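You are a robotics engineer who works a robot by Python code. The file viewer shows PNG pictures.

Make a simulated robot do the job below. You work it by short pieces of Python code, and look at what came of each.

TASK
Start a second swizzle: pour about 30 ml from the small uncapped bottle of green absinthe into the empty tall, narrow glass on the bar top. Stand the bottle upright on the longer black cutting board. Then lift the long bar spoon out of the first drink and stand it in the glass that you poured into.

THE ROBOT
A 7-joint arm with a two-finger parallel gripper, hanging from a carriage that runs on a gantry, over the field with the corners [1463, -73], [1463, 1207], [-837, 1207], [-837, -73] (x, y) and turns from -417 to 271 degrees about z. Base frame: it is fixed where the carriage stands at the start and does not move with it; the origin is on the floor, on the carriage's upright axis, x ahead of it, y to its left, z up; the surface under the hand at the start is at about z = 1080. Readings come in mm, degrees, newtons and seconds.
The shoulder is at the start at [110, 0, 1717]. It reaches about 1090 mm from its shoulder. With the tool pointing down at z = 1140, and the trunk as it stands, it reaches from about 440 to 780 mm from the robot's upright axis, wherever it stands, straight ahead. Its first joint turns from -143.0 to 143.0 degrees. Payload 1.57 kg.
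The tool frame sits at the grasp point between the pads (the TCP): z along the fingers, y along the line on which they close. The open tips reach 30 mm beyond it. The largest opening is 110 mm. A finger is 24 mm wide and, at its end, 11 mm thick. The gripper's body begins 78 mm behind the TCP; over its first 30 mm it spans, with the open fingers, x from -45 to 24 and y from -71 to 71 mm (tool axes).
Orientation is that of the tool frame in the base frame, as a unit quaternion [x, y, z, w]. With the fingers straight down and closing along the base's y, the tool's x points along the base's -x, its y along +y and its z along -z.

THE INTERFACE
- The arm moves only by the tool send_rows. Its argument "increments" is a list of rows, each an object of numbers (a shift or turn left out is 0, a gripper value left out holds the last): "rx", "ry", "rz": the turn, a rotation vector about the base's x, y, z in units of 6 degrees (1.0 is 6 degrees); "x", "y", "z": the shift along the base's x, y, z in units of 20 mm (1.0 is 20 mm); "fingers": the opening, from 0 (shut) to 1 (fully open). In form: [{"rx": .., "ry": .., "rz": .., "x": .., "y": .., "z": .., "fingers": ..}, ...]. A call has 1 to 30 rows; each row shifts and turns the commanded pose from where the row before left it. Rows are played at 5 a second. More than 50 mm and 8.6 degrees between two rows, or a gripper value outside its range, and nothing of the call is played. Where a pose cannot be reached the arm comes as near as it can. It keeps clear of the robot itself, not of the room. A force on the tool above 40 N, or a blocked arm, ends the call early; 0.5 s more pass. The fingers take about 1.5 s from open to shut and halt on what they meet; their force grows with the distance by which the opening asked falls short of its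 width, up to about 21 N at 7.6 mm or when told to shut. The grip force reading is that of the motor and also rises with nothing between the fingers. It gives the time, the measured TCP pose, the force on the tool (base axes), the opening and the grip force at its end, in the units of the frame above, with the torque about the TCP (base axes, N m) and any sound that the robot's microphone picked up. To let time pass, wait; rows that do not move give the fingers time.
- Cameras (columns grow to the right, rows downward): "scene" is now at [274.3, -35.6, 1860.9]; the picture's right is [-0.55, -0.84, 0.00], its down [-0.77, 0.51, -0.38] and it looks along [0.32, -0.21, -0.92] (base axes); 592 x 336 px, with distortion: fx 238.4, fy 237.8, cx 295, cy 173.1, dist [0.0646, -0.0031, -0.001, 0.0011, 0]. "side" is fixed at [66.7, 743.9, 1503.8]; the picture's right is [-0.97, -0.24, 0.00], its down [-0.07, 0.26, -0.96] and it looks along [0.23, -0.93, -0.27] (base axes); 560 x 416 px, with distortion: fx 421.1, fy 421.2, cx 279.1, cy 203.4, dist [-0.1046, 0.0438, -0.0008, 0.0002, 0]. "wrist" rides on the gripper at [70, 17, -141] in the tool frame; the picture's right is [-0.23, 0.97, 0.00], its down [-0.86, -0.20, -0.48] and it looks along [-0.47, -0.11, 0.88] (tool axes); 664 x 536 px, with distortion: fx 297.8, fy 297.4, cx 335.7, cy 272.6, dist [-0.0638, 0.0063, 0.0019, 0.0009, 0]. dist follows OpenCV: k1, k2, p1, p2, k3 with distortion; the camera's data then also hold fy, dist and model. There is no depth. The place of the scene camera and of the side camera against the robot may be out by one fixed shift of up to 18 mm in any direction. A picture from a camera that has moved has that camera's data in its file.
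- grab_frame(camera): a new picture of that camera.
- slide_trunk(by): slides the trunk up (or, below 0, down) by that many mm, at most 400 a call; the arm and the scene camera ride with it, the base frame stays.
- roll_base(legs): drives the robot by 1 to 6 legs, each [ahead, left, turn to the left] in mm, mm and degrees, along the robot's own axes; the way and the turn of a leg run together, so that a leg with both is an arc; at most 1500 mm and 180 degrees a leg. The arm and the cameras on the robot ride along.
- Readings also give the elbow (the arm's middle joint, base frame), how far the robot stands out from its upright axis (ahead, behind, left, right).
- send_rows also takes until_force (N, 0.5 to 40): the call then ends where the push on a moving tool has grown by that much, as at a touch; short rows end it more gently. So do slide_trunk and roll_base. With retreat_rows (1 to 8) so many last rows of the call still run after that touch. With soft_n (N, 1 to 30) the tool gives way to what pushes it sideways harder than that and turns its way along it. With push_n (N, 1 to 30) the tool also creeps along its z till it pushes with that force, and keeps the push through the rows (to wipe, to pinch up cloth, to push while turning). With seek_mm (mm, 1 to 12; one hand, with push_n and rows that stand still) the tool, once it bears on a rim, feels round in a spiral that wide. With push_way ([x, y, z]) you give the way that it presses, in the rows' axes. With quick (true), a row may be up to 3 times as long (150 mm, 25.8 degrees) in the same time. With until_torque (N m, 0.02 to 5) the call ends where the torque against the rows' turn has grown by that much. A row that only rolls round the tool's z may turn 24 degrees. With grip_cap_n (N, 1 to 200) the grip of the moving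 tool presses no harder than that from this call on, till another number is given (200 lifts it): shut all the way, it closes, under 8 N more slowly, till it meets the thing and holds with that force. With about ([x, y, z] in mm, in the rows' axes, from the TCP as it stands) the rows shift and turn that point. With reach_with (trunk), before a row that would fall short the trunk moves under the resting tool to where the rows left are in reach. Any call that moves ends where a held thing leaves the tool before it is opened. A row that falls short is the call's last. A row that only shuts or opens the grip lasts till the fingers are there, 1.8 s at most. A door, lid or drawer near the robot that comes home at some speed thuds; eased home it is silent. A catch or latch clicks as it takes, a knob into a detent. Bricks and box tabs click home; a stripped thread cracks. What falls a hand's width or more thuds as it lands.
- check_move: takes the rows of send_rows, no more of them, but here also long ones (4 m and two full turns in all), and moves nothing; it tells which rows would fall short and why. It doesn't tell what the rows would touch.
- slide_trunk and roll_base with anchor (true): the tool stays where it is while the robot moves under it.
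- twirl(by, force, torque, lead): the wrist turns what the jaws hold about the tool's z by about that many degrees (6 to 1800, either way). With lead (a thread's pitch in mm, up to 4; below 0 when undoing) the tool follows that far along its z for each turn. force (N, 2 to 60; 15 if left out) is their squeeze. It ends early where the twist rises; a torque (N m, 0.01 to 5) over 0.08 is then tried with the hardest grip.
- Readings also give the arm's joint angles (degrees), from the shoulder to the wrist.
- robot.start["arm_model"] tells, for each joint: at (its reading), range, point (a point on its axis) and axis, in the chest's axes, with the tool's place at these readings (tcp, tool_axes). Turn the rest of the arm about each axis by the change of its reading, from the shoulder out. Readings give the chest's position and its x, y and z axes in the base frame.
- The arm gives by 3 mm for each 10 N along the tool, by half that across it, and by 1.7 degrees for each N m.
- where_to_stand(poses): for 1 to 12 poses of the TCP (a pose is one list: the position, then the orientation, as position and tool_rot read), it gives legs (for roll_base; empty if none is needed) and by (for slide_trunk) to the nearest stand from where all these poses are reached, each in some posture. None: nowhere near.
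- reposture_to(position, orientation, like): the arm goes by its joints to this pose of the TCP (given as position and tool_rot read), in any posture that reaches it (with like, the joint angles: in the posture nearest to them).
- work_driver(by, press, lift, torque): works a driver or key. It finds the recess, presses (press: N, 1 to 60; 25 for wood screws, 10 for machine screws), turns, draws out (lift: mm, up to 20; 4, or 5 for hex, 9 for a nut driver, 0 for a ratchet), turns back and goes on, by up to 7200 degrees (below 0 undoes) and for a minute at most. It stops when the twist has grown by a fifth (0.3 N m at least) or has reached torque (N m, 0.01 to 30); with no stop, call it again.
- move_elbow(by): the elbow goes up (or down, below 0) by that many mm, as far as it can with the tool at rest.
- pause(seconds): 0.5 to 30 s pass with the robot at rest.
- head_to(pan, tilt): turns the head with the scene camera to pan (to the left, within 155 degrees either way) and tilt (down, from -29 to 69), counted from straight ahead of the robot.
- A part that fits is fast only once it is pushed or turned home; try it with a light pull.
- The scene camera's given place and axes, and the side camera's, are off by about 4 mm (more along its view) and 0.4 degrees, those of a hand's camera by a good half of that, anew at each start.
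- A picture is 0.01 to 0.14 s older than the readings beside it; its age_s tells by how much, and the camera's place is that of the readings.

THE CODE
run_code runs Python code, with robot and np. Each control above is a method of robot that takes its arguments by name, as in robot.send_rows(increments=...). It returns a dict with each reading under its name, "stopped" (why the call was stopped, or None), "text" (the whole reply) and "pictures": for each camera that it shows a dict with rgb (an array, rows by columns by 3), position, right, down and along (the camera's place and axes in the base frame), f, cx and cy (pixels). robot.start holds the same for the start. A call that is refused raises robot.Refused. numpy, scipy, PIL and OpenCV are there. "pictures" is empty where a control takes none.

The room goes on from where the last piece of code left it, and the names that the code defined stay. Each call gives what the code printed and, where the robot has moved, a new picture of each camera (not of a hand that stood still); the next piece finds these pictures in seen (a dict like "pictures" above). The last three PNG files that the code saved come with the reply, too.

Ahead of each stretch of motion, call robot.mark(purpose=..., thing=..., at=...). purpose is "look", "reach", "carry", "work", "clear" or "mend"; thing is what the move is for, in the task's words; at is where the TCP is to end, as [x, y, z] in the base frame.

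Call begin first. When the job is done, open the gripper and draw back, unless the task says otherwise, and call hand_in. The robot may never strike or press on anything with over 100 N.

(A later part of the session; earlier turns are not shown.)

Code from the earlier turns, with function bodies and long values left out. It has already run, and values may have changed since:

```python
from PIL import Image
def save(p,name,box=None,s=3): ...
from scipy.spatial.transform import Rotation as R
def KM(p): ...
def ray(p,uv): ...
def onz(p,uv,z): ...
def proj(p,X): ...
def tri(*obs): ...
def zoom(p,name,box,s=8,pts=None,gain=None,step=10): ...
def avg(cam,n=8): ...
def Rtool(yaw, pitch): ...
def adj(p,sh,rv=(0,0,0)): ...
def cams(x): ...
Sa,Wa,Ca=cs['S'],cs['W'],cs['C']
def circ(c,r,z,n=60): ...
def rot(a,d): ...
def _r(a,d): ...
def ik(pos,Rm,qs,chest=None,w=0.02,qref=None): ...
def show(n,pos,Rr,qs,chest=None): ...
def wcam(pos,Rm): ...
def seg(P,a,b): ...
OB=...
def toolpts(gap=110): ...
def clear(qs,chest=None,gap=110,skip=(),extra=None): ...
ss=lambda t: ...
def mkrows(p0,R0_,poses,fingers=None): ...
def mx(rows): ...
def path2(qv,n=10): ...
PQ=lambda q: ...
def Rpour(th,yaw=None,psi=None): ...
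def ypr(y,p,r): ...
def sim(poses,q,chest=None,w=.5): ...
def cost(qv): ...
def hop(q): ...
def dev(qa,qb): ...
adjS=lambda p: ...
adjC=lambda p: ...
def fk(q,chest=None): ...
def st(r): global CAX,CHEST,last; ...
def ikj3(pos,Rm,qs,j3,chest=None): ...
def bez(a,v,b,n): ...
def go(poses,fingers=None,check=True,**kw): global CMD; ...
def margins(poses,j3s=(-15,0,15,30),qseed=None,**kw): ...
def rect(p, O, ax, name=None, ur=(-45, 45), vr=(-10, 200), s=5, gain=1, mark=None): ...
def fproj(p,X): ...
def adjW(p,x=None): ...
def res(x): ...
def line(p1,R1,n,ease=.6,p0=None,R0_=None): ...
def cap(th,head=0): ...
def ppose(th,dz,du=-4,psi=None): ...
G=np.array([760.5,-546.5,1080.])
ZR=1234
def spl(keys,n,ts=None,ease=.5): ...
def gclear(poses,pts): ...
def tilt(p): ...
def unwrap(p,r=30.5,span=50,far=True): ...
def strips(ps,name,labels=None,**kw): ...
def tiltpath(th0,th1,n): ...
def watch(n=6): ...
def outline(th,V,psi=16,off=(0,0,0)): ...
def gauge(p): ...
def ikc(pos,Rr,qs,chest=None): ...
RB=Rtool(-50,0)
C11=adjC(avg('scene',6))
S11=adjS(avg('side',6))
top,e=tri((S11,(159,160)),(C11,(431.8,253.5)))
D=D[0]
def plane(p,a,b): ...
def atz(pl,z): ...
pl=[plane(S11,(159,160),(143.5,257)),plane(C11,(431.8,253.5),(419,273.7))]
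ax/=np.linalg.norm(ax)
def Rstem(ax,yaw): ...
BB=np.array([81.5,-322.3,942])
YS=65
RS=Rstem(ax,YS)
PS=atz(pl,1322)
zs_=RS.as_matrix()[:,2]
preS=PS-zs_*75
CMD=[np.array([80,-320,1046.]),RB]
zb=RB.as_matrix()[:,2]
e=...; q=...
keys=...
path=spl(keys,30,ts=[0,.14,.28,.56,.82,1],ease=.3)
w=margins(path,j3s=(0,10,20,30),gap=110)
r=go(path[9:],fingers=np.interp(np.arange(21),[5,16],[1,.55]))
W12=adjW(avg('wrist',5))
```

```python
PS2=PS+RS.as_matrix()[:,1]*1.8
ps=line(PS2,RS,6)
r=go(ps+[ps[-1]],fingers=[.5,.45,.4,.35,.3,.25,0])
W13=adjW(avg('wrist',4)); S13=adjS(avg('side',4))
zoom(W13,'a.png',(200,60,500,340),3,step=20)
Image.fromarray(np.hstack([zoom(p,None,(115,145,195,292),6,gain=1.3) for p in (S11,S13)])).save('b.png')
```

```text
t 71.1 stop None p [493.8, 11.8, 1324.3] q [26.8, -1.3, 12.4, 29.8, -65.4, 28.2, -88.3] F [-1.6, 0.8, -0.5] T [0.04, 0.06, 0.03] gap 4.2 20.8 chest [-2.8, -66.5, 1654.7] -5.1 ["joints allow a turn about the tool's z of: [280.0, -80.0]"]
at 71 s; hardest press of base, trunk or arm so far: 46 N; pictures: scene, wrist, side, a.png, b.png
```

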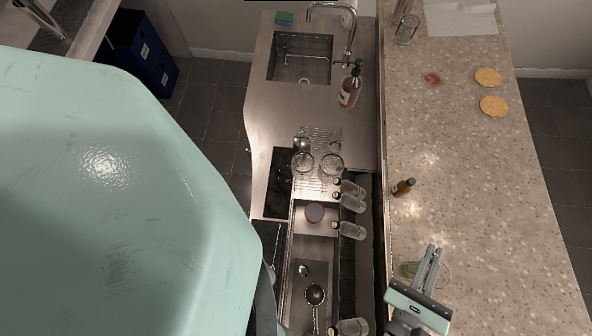

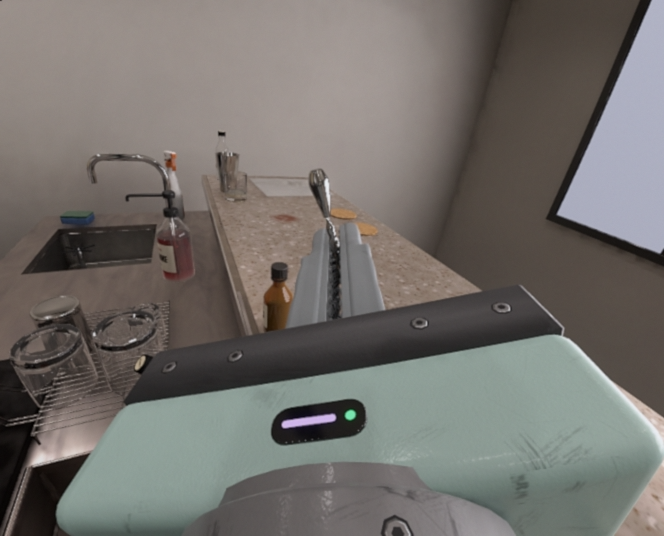

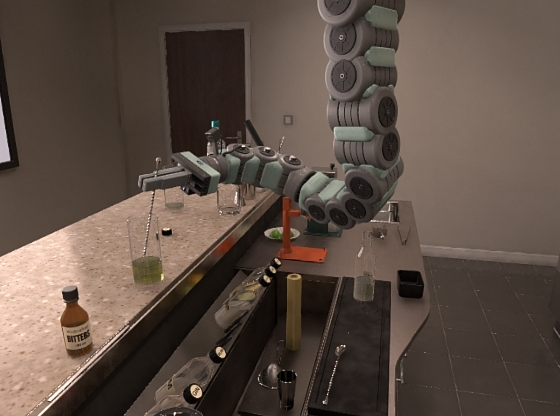

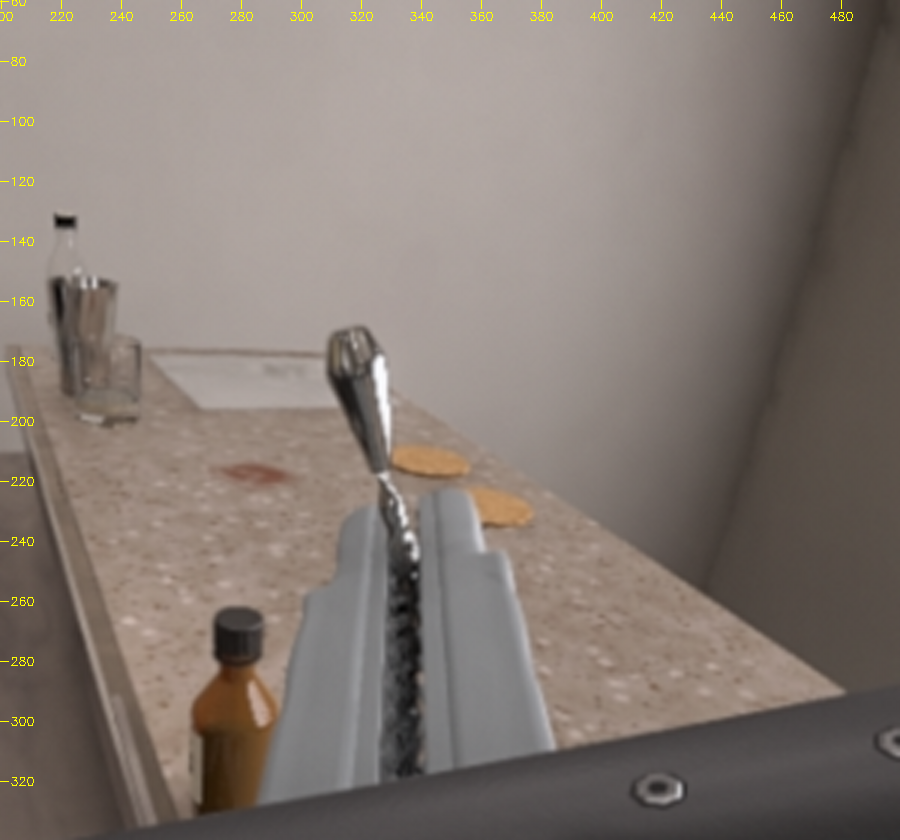

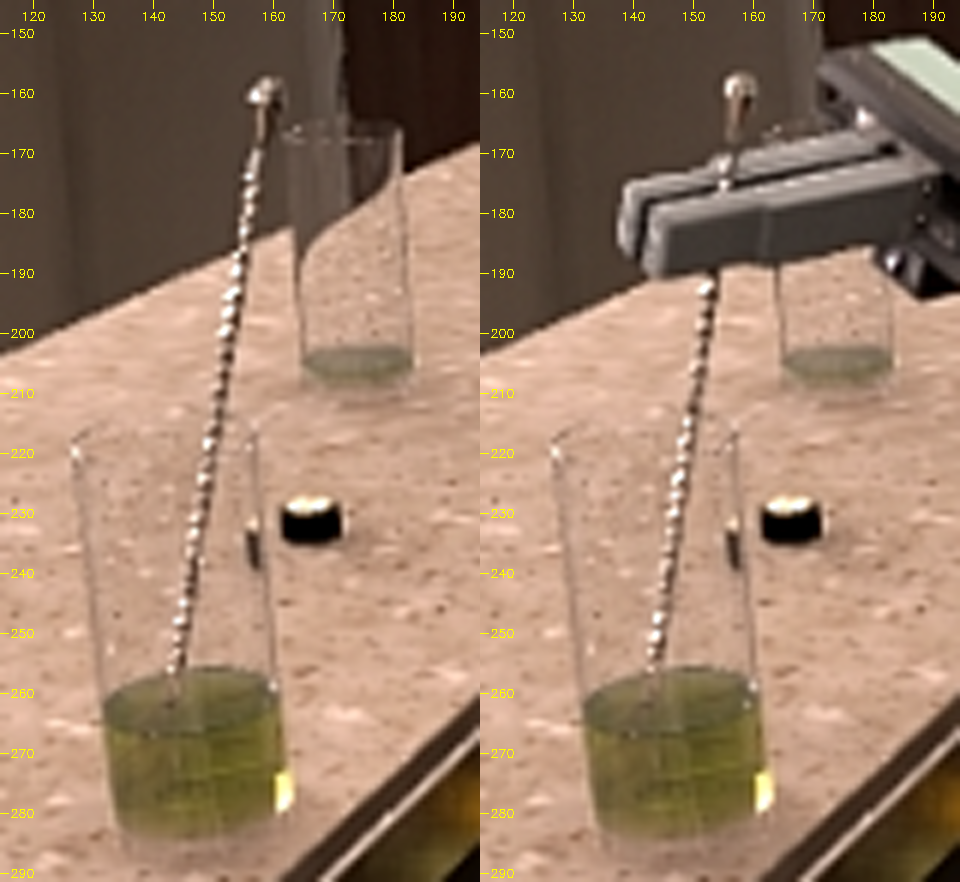

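```python
LS=250; tip0=PS2-RS.as_matrix()[:,0]*LS; print(tip0)
def spose(tip,yaw,lean):
    Rr=Rtool(yaw,0)*R.from_euler('z',-lean,degrees=True); return np.array(tip,float)+Rr.as_matrix()[:,0]*LS,Rr
L0=np.degrees(np.arccos(RS.as_matrix()[2,0])); print(L0,np.degrees((spose(tip0,YS,L0)[1]*RS.inv()).magnitude()))
path=[]
for t in np.linspace(0,1,15)[1:]:
    s=.3*t+.7*ss(t); z=tip0[2]+(1268-tip0[2])*s; k=np.clip(s/.6,0,1); k=1-(1-k)**1.5; k2=1-(1-np.clip(s/.8,0,1))**1.3
    tip=np.r_[tip0[:2]+(np.array([549,-14])-tip0[:2])*k,z]; path.append(spose(tip,YS,L0*(1-k2)))
    x=path[-1][1].as_matrix()[:,0]; c=tip+x*max(0,(1232-z)/x[2])
    print(tip.round(),round(np.linalg.norm(tip[:2]-[549,-14])),round(np.linalg.norm(c[:2]-[549,-14])),path[-1][0].round())
print(mx(mkrows(*CMD,path)))
w=margins(path,j3s=(0,15,28),gap=5,skip=('spoon',))
assert min(w.values())>35
robot.mark(purpose='carry',thing='long bar spoon',at=[float(v) for v in path[-1][0]])
r=go(path)
W14=adjW(avg('wrist',4)); S14=adjS(avg('side',6)); C14=adjC(avg('scene',6))
p=np.array(r['position']);x=R.from_quat(r['tool_rot']).as_matrix()[:,0]; LP=np.array([p-x*l for l in range(0,251,25)])
zoom(S14,'a.png',(100,50,190,235),6,gain=1.3,pts=proj(S14,LP))
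zoom(C14,'b.png',(390,230,592,336),6,gain=1.3,pts=proj(C14,LP))
```

```text
[ 573.16137285  -24.23062116 1089.06064866]
20.88084750512902 2.4430304067387085e-14
[ 571.  -23. 1095.] 24 25 [ 494.   12. 1330.]
[ 568.  -22. 1104.] 21 21 [ 498.   11. 1341.]
[ 565.  -21. 1115.] 17 16 [ 502.    8. 1356.]
[ 561.  -19. 1129.] 13 12 [ 508.    6. 1372.]
[ 557.  -17. 1145.] 9 8 [ 514.    3. 1390.]
[ 554.  -16. 1161.] 5 6 [ 521.   -1. 1409.]
[ 551.  -15. 1179.] 2 4 [ 528.   -4. 1427.]
[ 549.  -14. 1196.] 0 2 [ 535.   -7. 1445.]
[ 549.  -14. 1212.] 0 1 [ 543.  -11. 1462.]
[ 549.  -14. 1228.] 0 0 [ 548.  -14. 1478.]
[ 549.  -14. 1242.] 0 0 [ 549.  -14. 1492.]
[ 549.  -14. 1253.] 0 0 [ 549.  -14. 1503.]
[ 549.  -14. 1262.] 0 0 [ 549.  -14. 1512.]
[ 549.  -14. 1268.] 0 0 [ 549.  -14. 1518.]
(np.float64(20.128860415638712), np.float64(2.636639797577317))
0 14 [ 33.   7.   0.  32. -79.  32. -30.] {'drink': (70, 0, 41)}
15 14 [ 26.   8.  15.  32. -60.  25. -36.] {'drink': (70, 0, 41), 'neck': (111, 0, 9)}
28 14 [ 21.   7.  28.  31. -39.  21. -47.] {'drink': (70, 0, 41)}
t 74.2 stop None p [550.2, -15.9, 1519.3] q [24.3, 7.8, 20.1, 31.5, -52.2, 23.4, -38.9] F [-0.7, 0.4, -0.6] T [0.0, -0.03, 0.01] gap 4.0 21.0 chest [-1.3, -67.5, 1653.8] -5.1 ["joints allow a turn about the tool's z of: [230.0, -140.0]"]
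at 74 s; hardest press of base, trunk or arm so far: 46 N; pictures: scene, wrist, side, a.png, b.png
```

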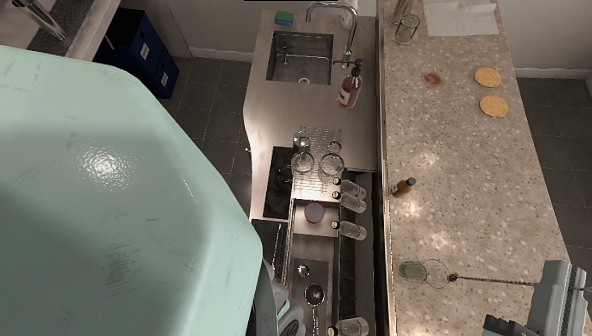

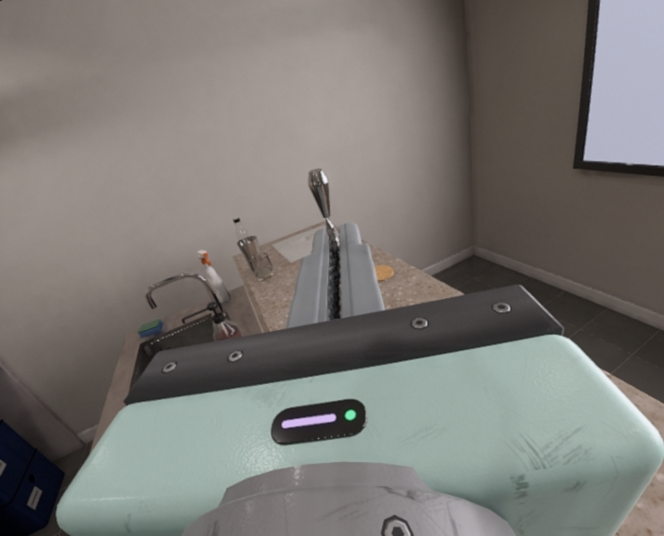

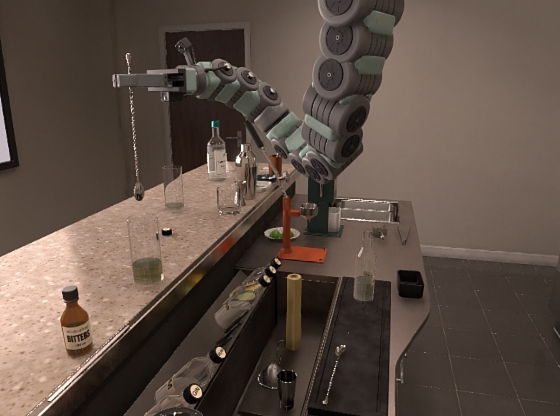

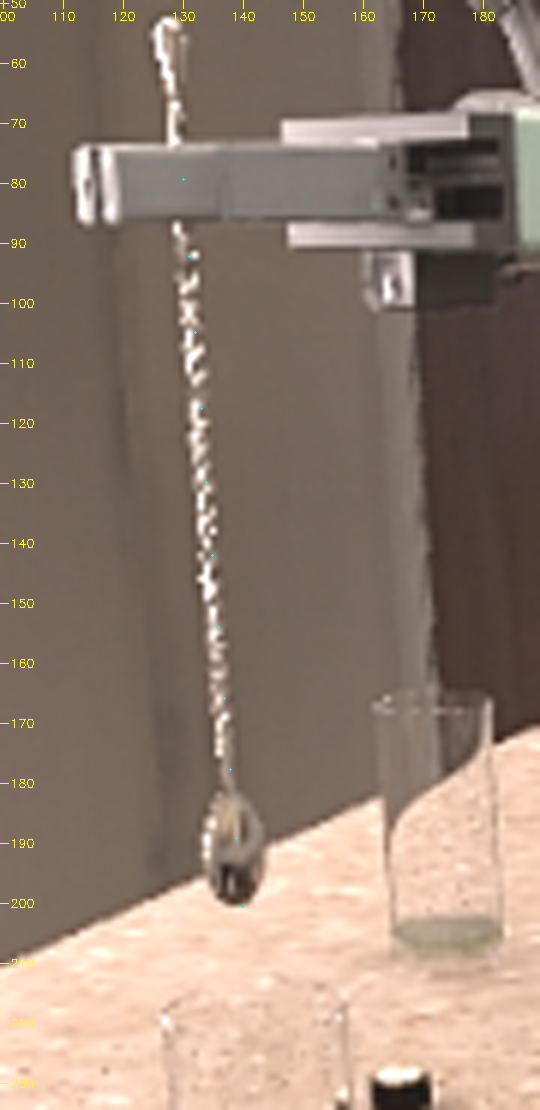

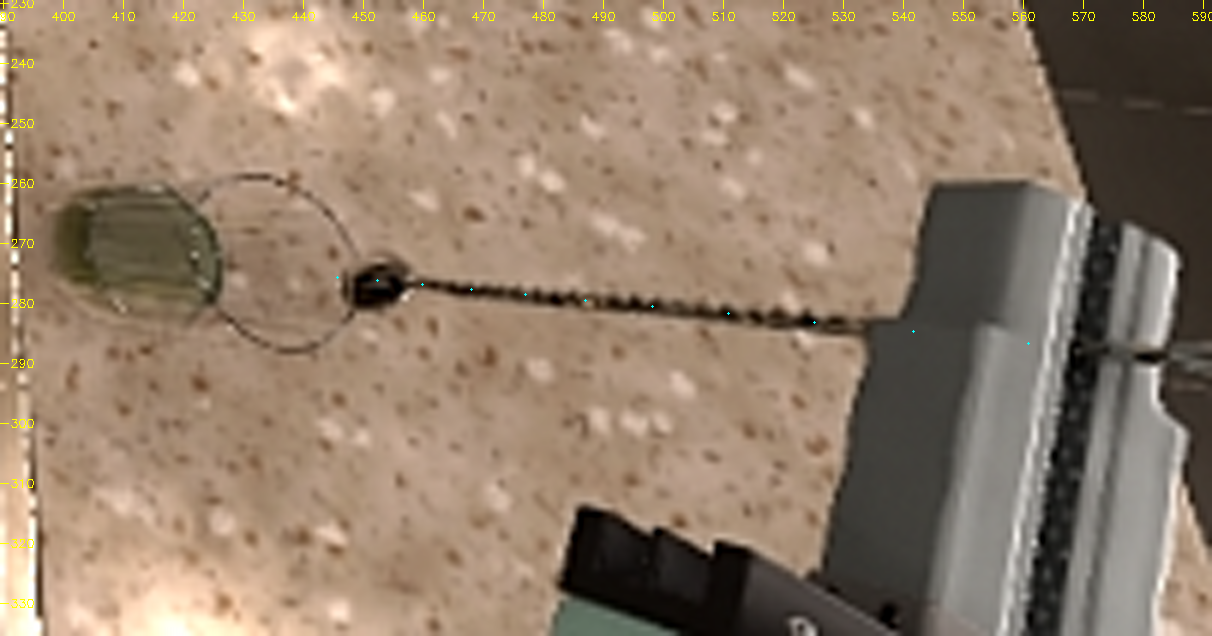

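```python
YE=-14; OB.pop('spoon',None)
pe,Re=spose(np.r_[G[:2],1262],YE,0)
path=spl([spose([670,-275,1272],24,0),(pe,Re)],20,ease=.8); print(mx(mkrows(*CMD,path)))
right=Rtool(YE,0).as_matrix()[:,1]
def ins(z):
    s=(1262-z)/(1262-1090); k=ss((s-.25)/.75)
    return spose(np.r_[G[:2]+right[:2]*20*k,z],YE,17.5*k)
dn=[ins(z) for z in np.linspace(1250,1086,10)]
w=margins(path+dn,j3s=(0,15,28),gap=5)
print(robot.check_move(increments=mkrows(*CMD,path+dn))['text'])
assert min(w.values())>35
robot.mark(purpose='carry',thing='long bar spoon',at=[float(v) for v in dn[-1][0]])
r=go(path)
W15=adjW(avg('wrist',4)); S15=adjS(avg('side',6))
p=np.array(r['position']);x=R.from_quat(r['tool_rot']).as_matrix()[:,0]; LP=np.array([p-x*l for l in range(0,251,25)])
zoom(S15,'a.png',(140,55,215,220),7,gain=1.3,pts=proj(S15,np.vstack([LP,circ(G,32,ZR,20)])))
```

```text
(np.float64(39.91386617493457), np.float64(5.5685836592959905))
0 30 [  37.   11.    0.   17. -108.   10.  -87.] {'glass': (62, 29, 41), 'rocks': (108, 29, 13), 'handle': (94, 23, 13)}
15 30 [ 17.  11.  15.  15. -79.   8. -92.] {'glass': (62, 29, 41), 'rocks': (108, 29, 13), 'handle': (94, 23, 13)}
28 30 [  -6.   10.   28.   10.  -37.    8. -114.] {'glass': (62, 29, 41), 'rocks': (108, 29, 13), 'handle': (94, 23, 13)}
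every row is in reach
t 78.7 stop None p [760.9, -546.3, 1514.1] q [8.0, 14.7, 29.0, 15.4, -89.6, 11.8, -42.1] F [0.0, -0.3, 0.9] T [-0.01, -0.01, 0.01] gap 4.0 21.8 chest [-3.7, -68.3, 1654.8] -5.1 ["joints allow a turn about the tool's z of: [220.0, -130.0]"]
at 79 s; hardest press of base, trunk or arm so far: 46 N; pictures: scene, wrist, side, a.png
```

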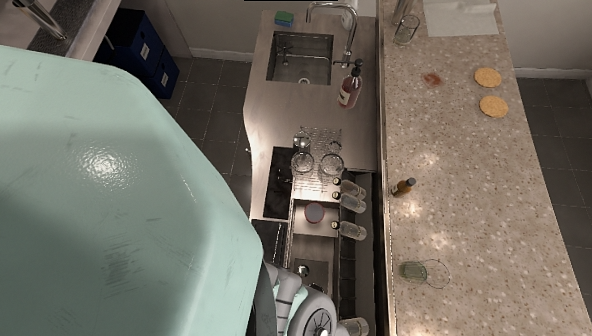

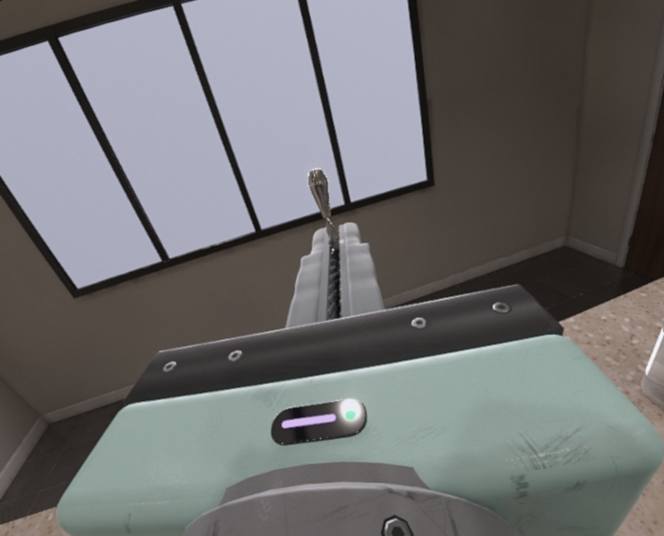

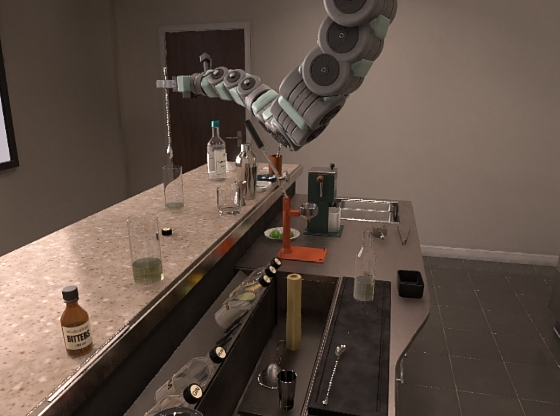

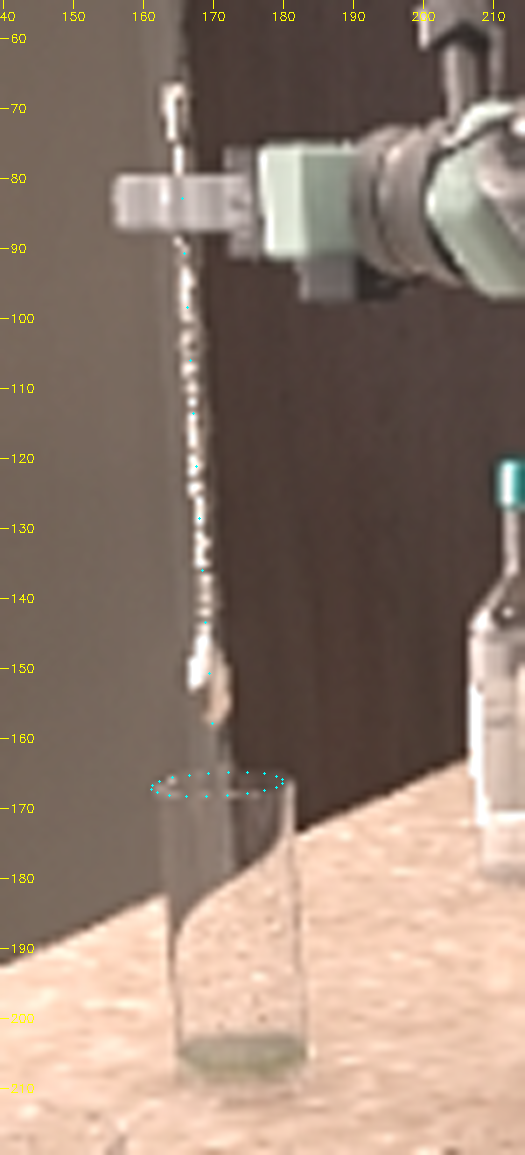

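```python
t=np.linspace(0,1,15)[1:]; t=.3*t+.7*ss(t)
r=go([ins(z) for z in 1262+(1100-1262)*t])
assert not r['stopped'] and np.linalg.norm(r['ft_force'])<3.5
r=go([ins(z) for z in np.arange(1098,1081,-2.)],until_force=2.5)
W16=adjW(avg('wrist',4)); S16=adjS(avg('side',6))
p=np.array(r['position']);x=R.from_quat(r['tool_rot']).as_matrix()[:,0]; print(p-x*250)
Image.fromarray(np.hstack([zoom(k,None,(135,110,200,220),8,gain=1.3) for k in (S15,S16)])).save('a.png')
zoom(W16,'b.png',(200,60,500,340),3,step=20)
```

```text
t 81.9 stop None p [775.5, -494.2, 1340.4] q [20.2, 11.1, 13.0, 16.0, -89.6, 8.1, -84.1] F [-0.2, 0.1, -0.8] T [0.0, 0.02, 0.01] gap 4.0 21.1 chest [-3.7, -68.3, 1654.8] -5.1 ["joints allow a turn about the tool's z of: [290.0, -90.0]"]
t 84.4 stop stopped in row 8: the force on the tool changed by as much as was asked; the commanded pose now lies on the row's line, as far along as the tool got p [774.1, -494.9, 1327.9] q [22.6, 11.2, 11.0, 15.6, -88.3, 8.2, -89.5] F [0.4, -0.6, 0.5] T [-0.04, 0.01, 0.01] gap 4.0 21.1 chest [-3.7, -68.4, 1654.8] -5.1 ["joints allow a turn about the tool's z of: [300.0, -80.0]", "stopped in row 8: the force on the tool changed by as much as was asked; the commanded pose now lies on the row's line, as far along as the tool got"]
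[ 756.23874971 -568.38764414 1089.61331993]
at 84 s; hardest press of base, trunk or arm so far: 46 N; pictures: scene, wrist, side, a.png, b.png
```

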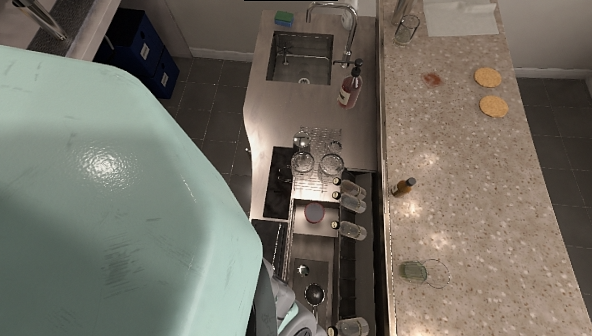

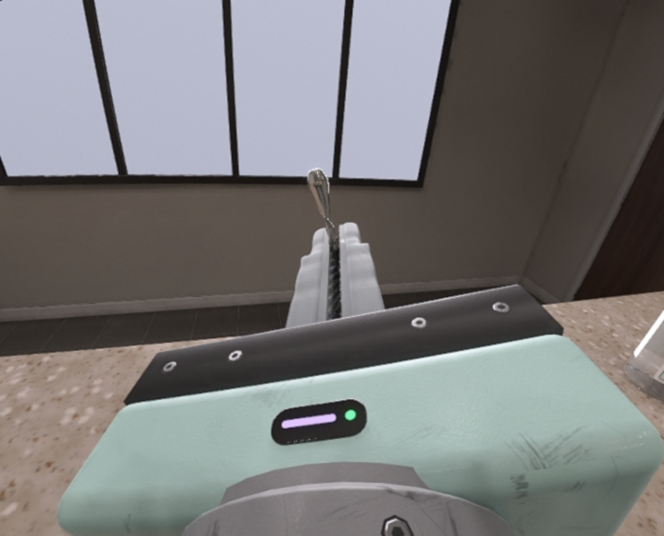

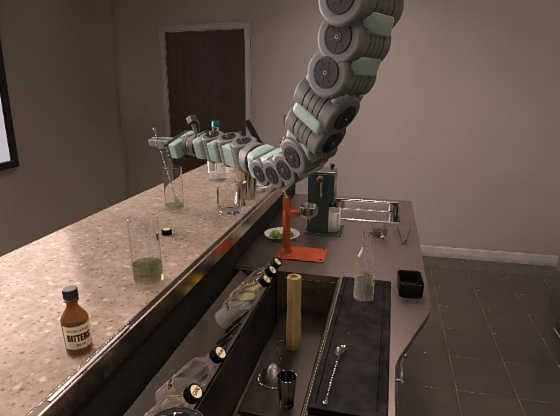

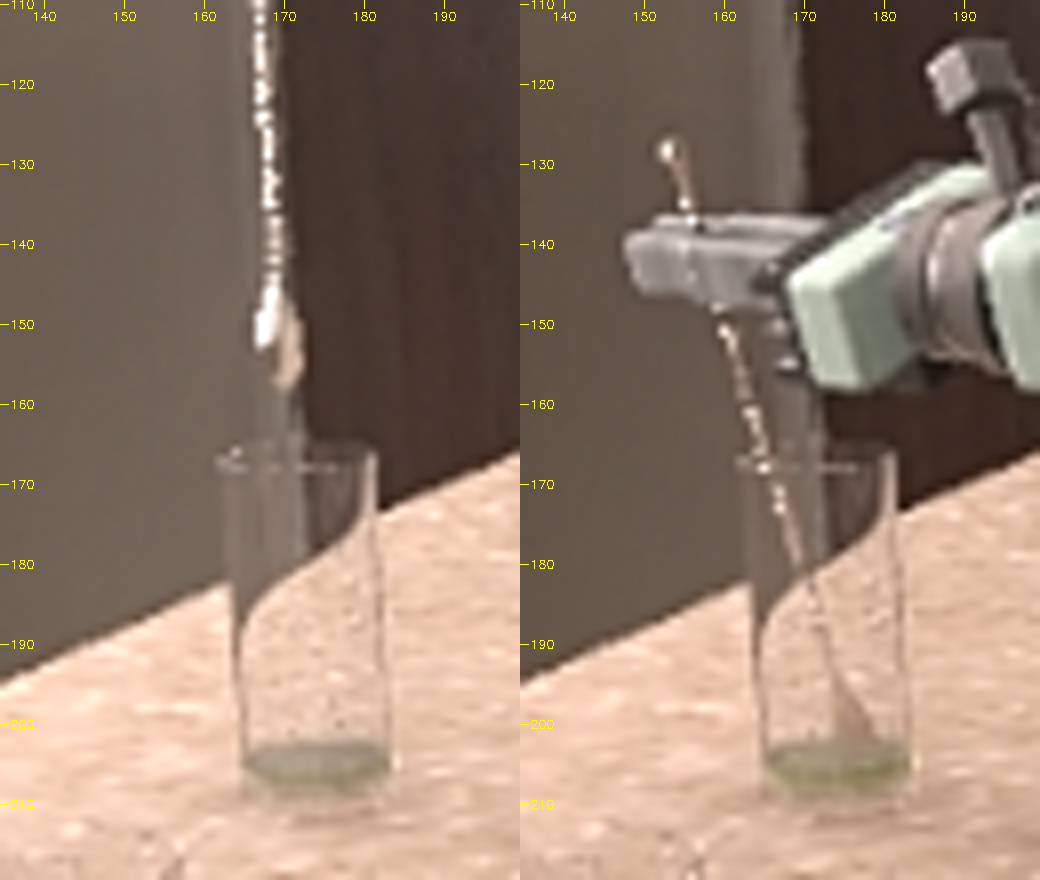

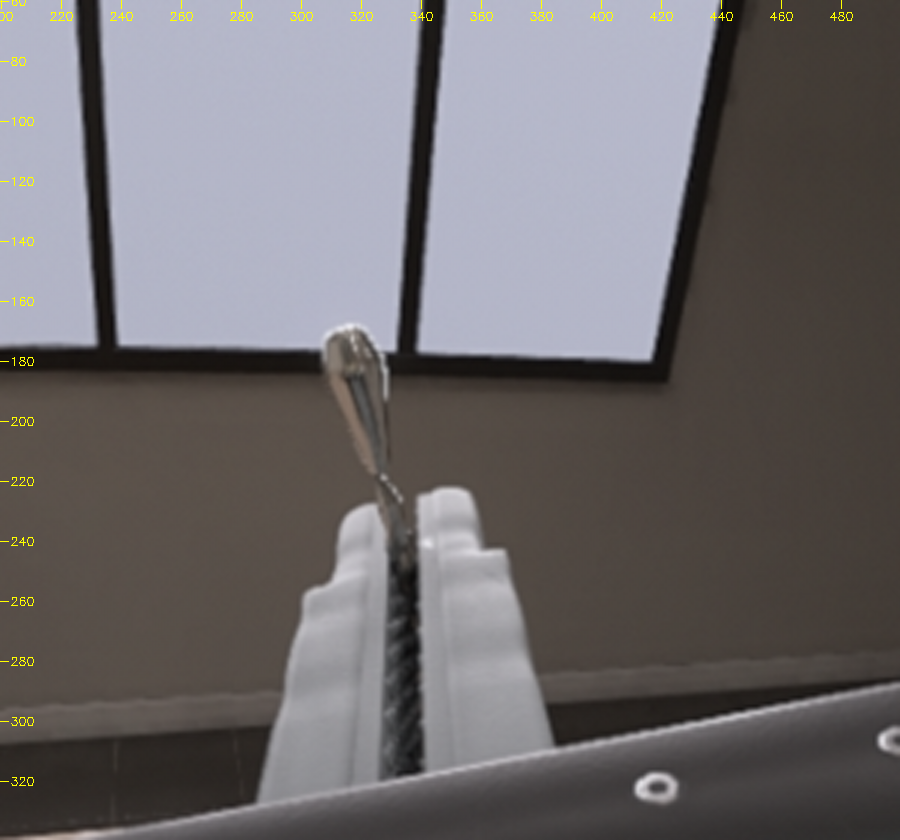

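```python
p0,Rr=CMD; zt=Rr.as_matrix()[:,2]; pend=p0-zt*150+[0,10,25]
back=line(pend,Rr,9)
w=margins(back,j3s=(0,15,28),gap=110); assert min(w.values())>30,w
robot.mark(purpose='clear',thing='long bar spoon',at=[float(v) for v in pend])
r=go([(p0,Rr)]*3+back,fingers=[.15,.35,.75,.9]+[1]*8)
W17=adjW(avg('wrist',4)); S17=adjS(avg('side',8)); C17=adjC(avg('scene',3))
Image.fromarray(np.vstack([zoom(k,None,(50,110,440,365),3,step=50) for k in (Sa,S17)])).save('a.png')
Image.fromarray(np.hstack([zoom(S17,None,(135,110,200,220),8,gain=1.3),zoom(S17,None,(335,210,400,320),8,gain=1.8)])).save('b.png')
W18=robot.grab_frame(camera='wrist')['pictures']['wrist']
Image.fromarray(np.hstack([zoom(k,None,(240,120,440,330),3,step=20) for k in (W17,W18)])).save('c.png')
```

```text
0 9 [  47.    3.    0.   28. -122.   16.  -65.] {'glass': (71, 0, 39), 'rocks': (113, 0, 13), 'handle': (111, 5, 69)}
15 9 [  36.    3.   15.   27. -110.   10.  -51.] {'glass': (71, 0, 39), 'rocks': (113, 0, 13), 'handle': (111, 5, 69), 'neck': (106, 8, 8)}
28 9 [ 24.   2.  28.  26. -99.   4. -41.] {'glass': (71, 0, 39), 'rocks': (113, 0, 13), 'handle': (111, 5, 69)}
t 88.8 stop None p [629.8, -447.1, 1351.9] q [21.4, 1.1, 30.6, 25.1, -97.0, 2.9, -38.4] F [0.5, 0.3, 1.0] T [0.01, -0.03, 0.01] gap 110.1 0.1 chest [-3.7, -68.3, 1655.1] -5.1 ["joints allow a turn about the tool's z of: [270.0, -150.0]"]
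at 89 s; hardest press of base, trunk or arm so far: 46 N; pictures: scene, wrist, side, a.png, b.png, c.png
```

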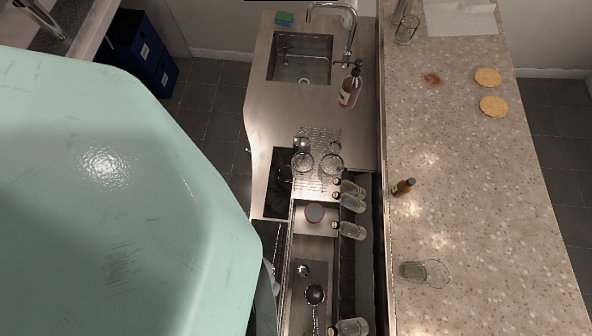

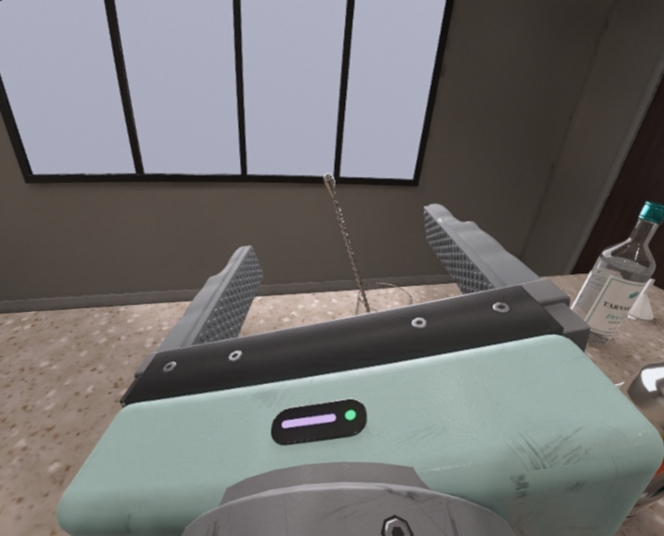

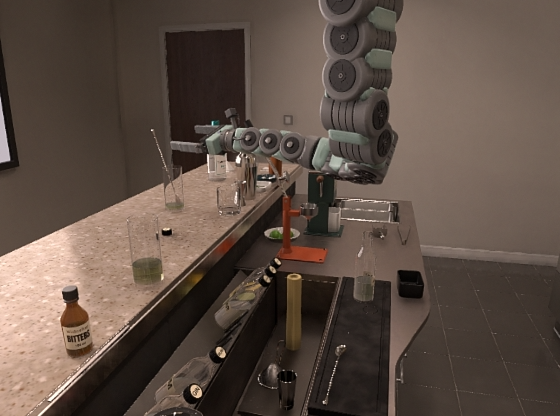

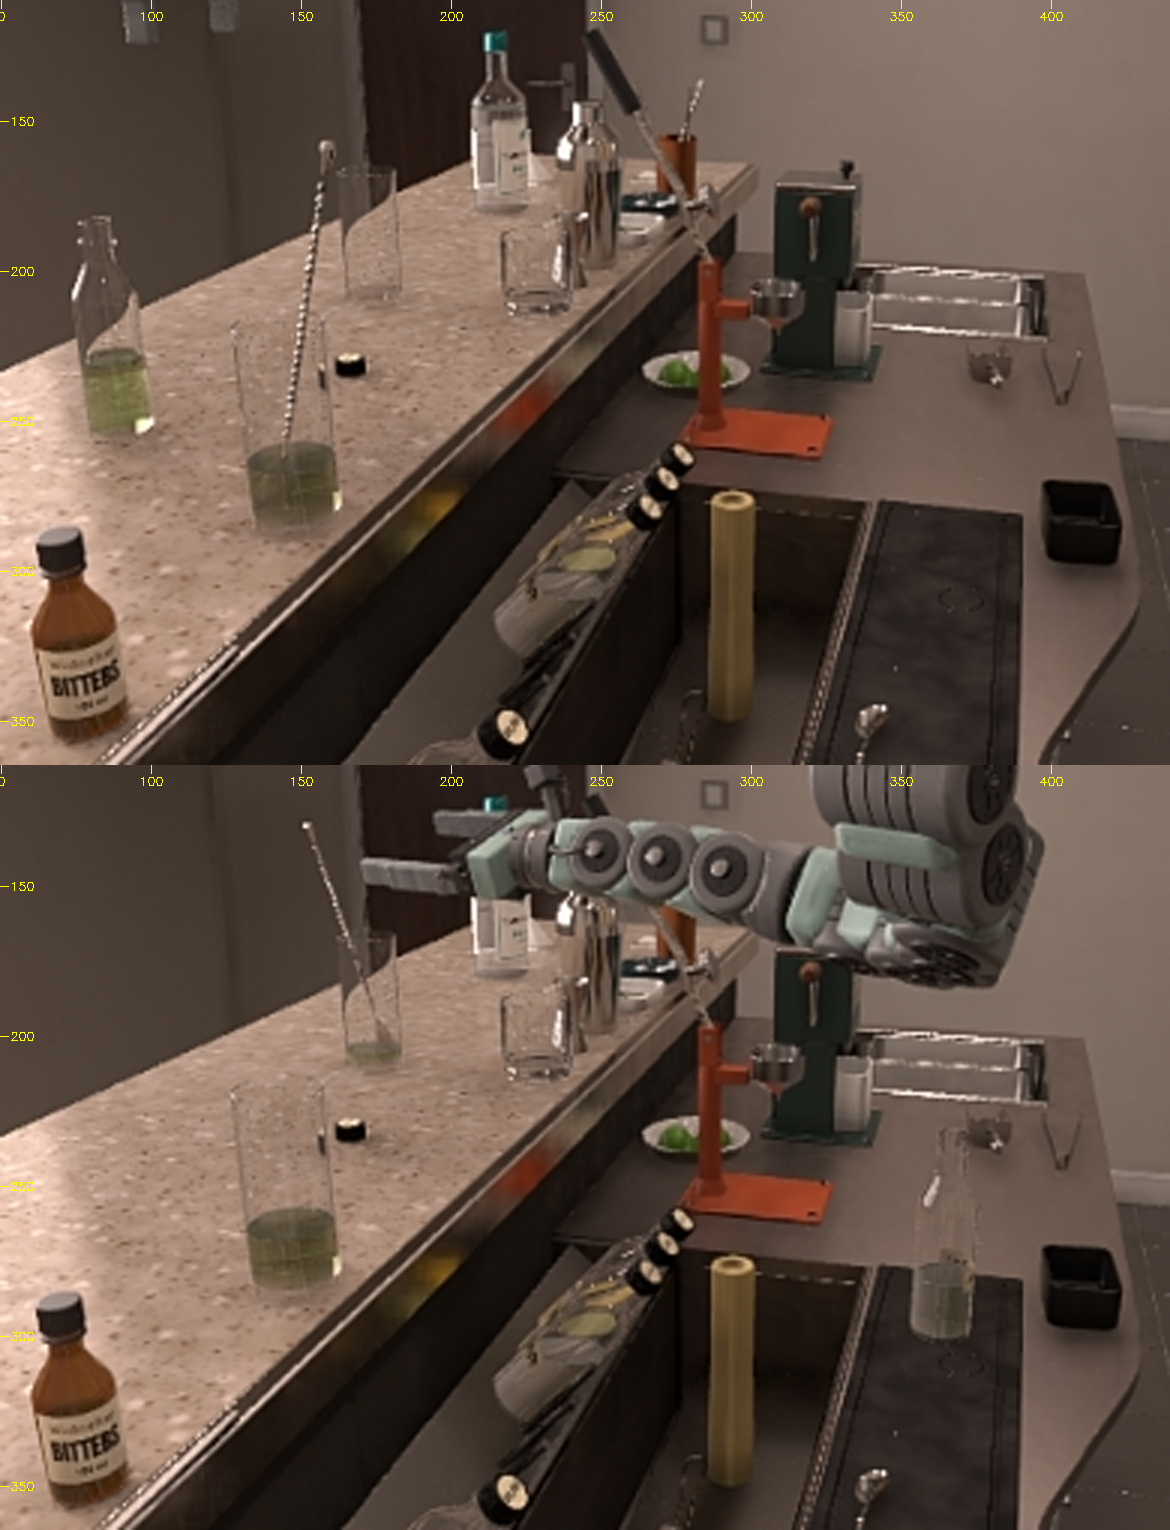

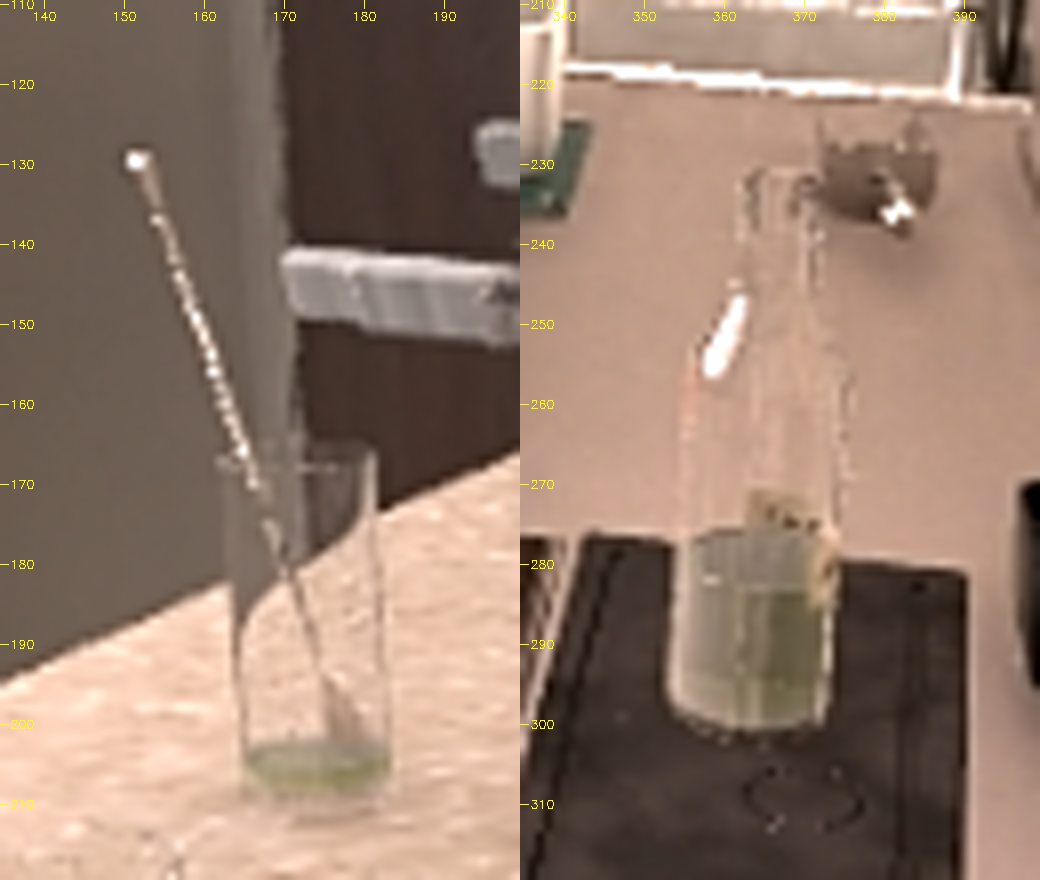

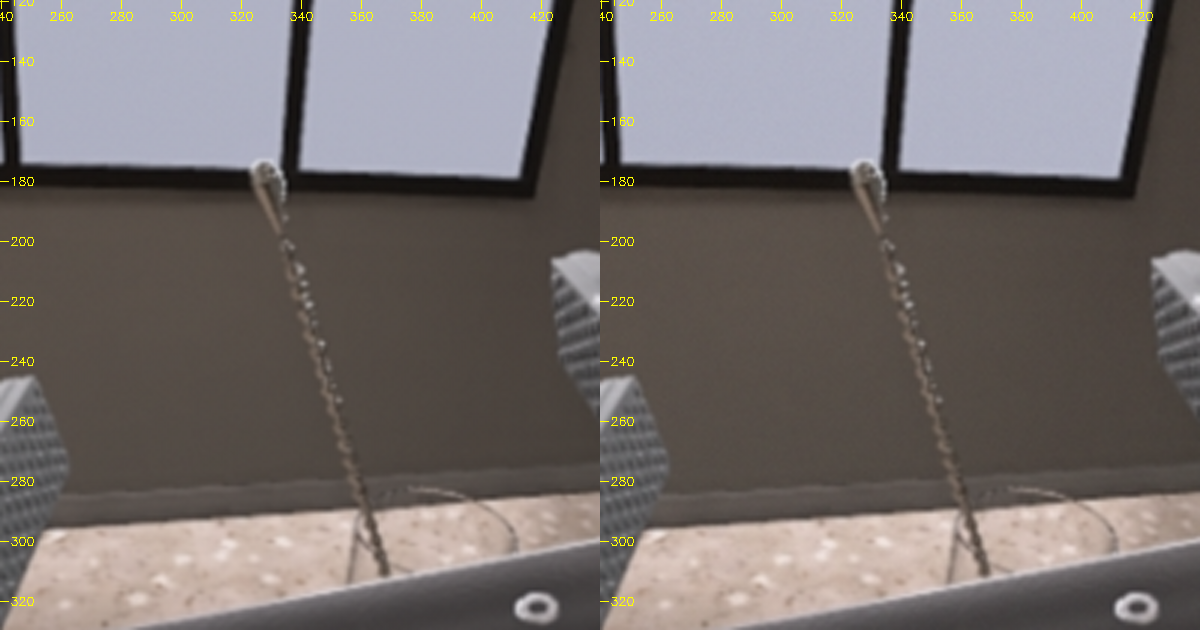

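Request:
hand_in()

```text
Handed in.
```

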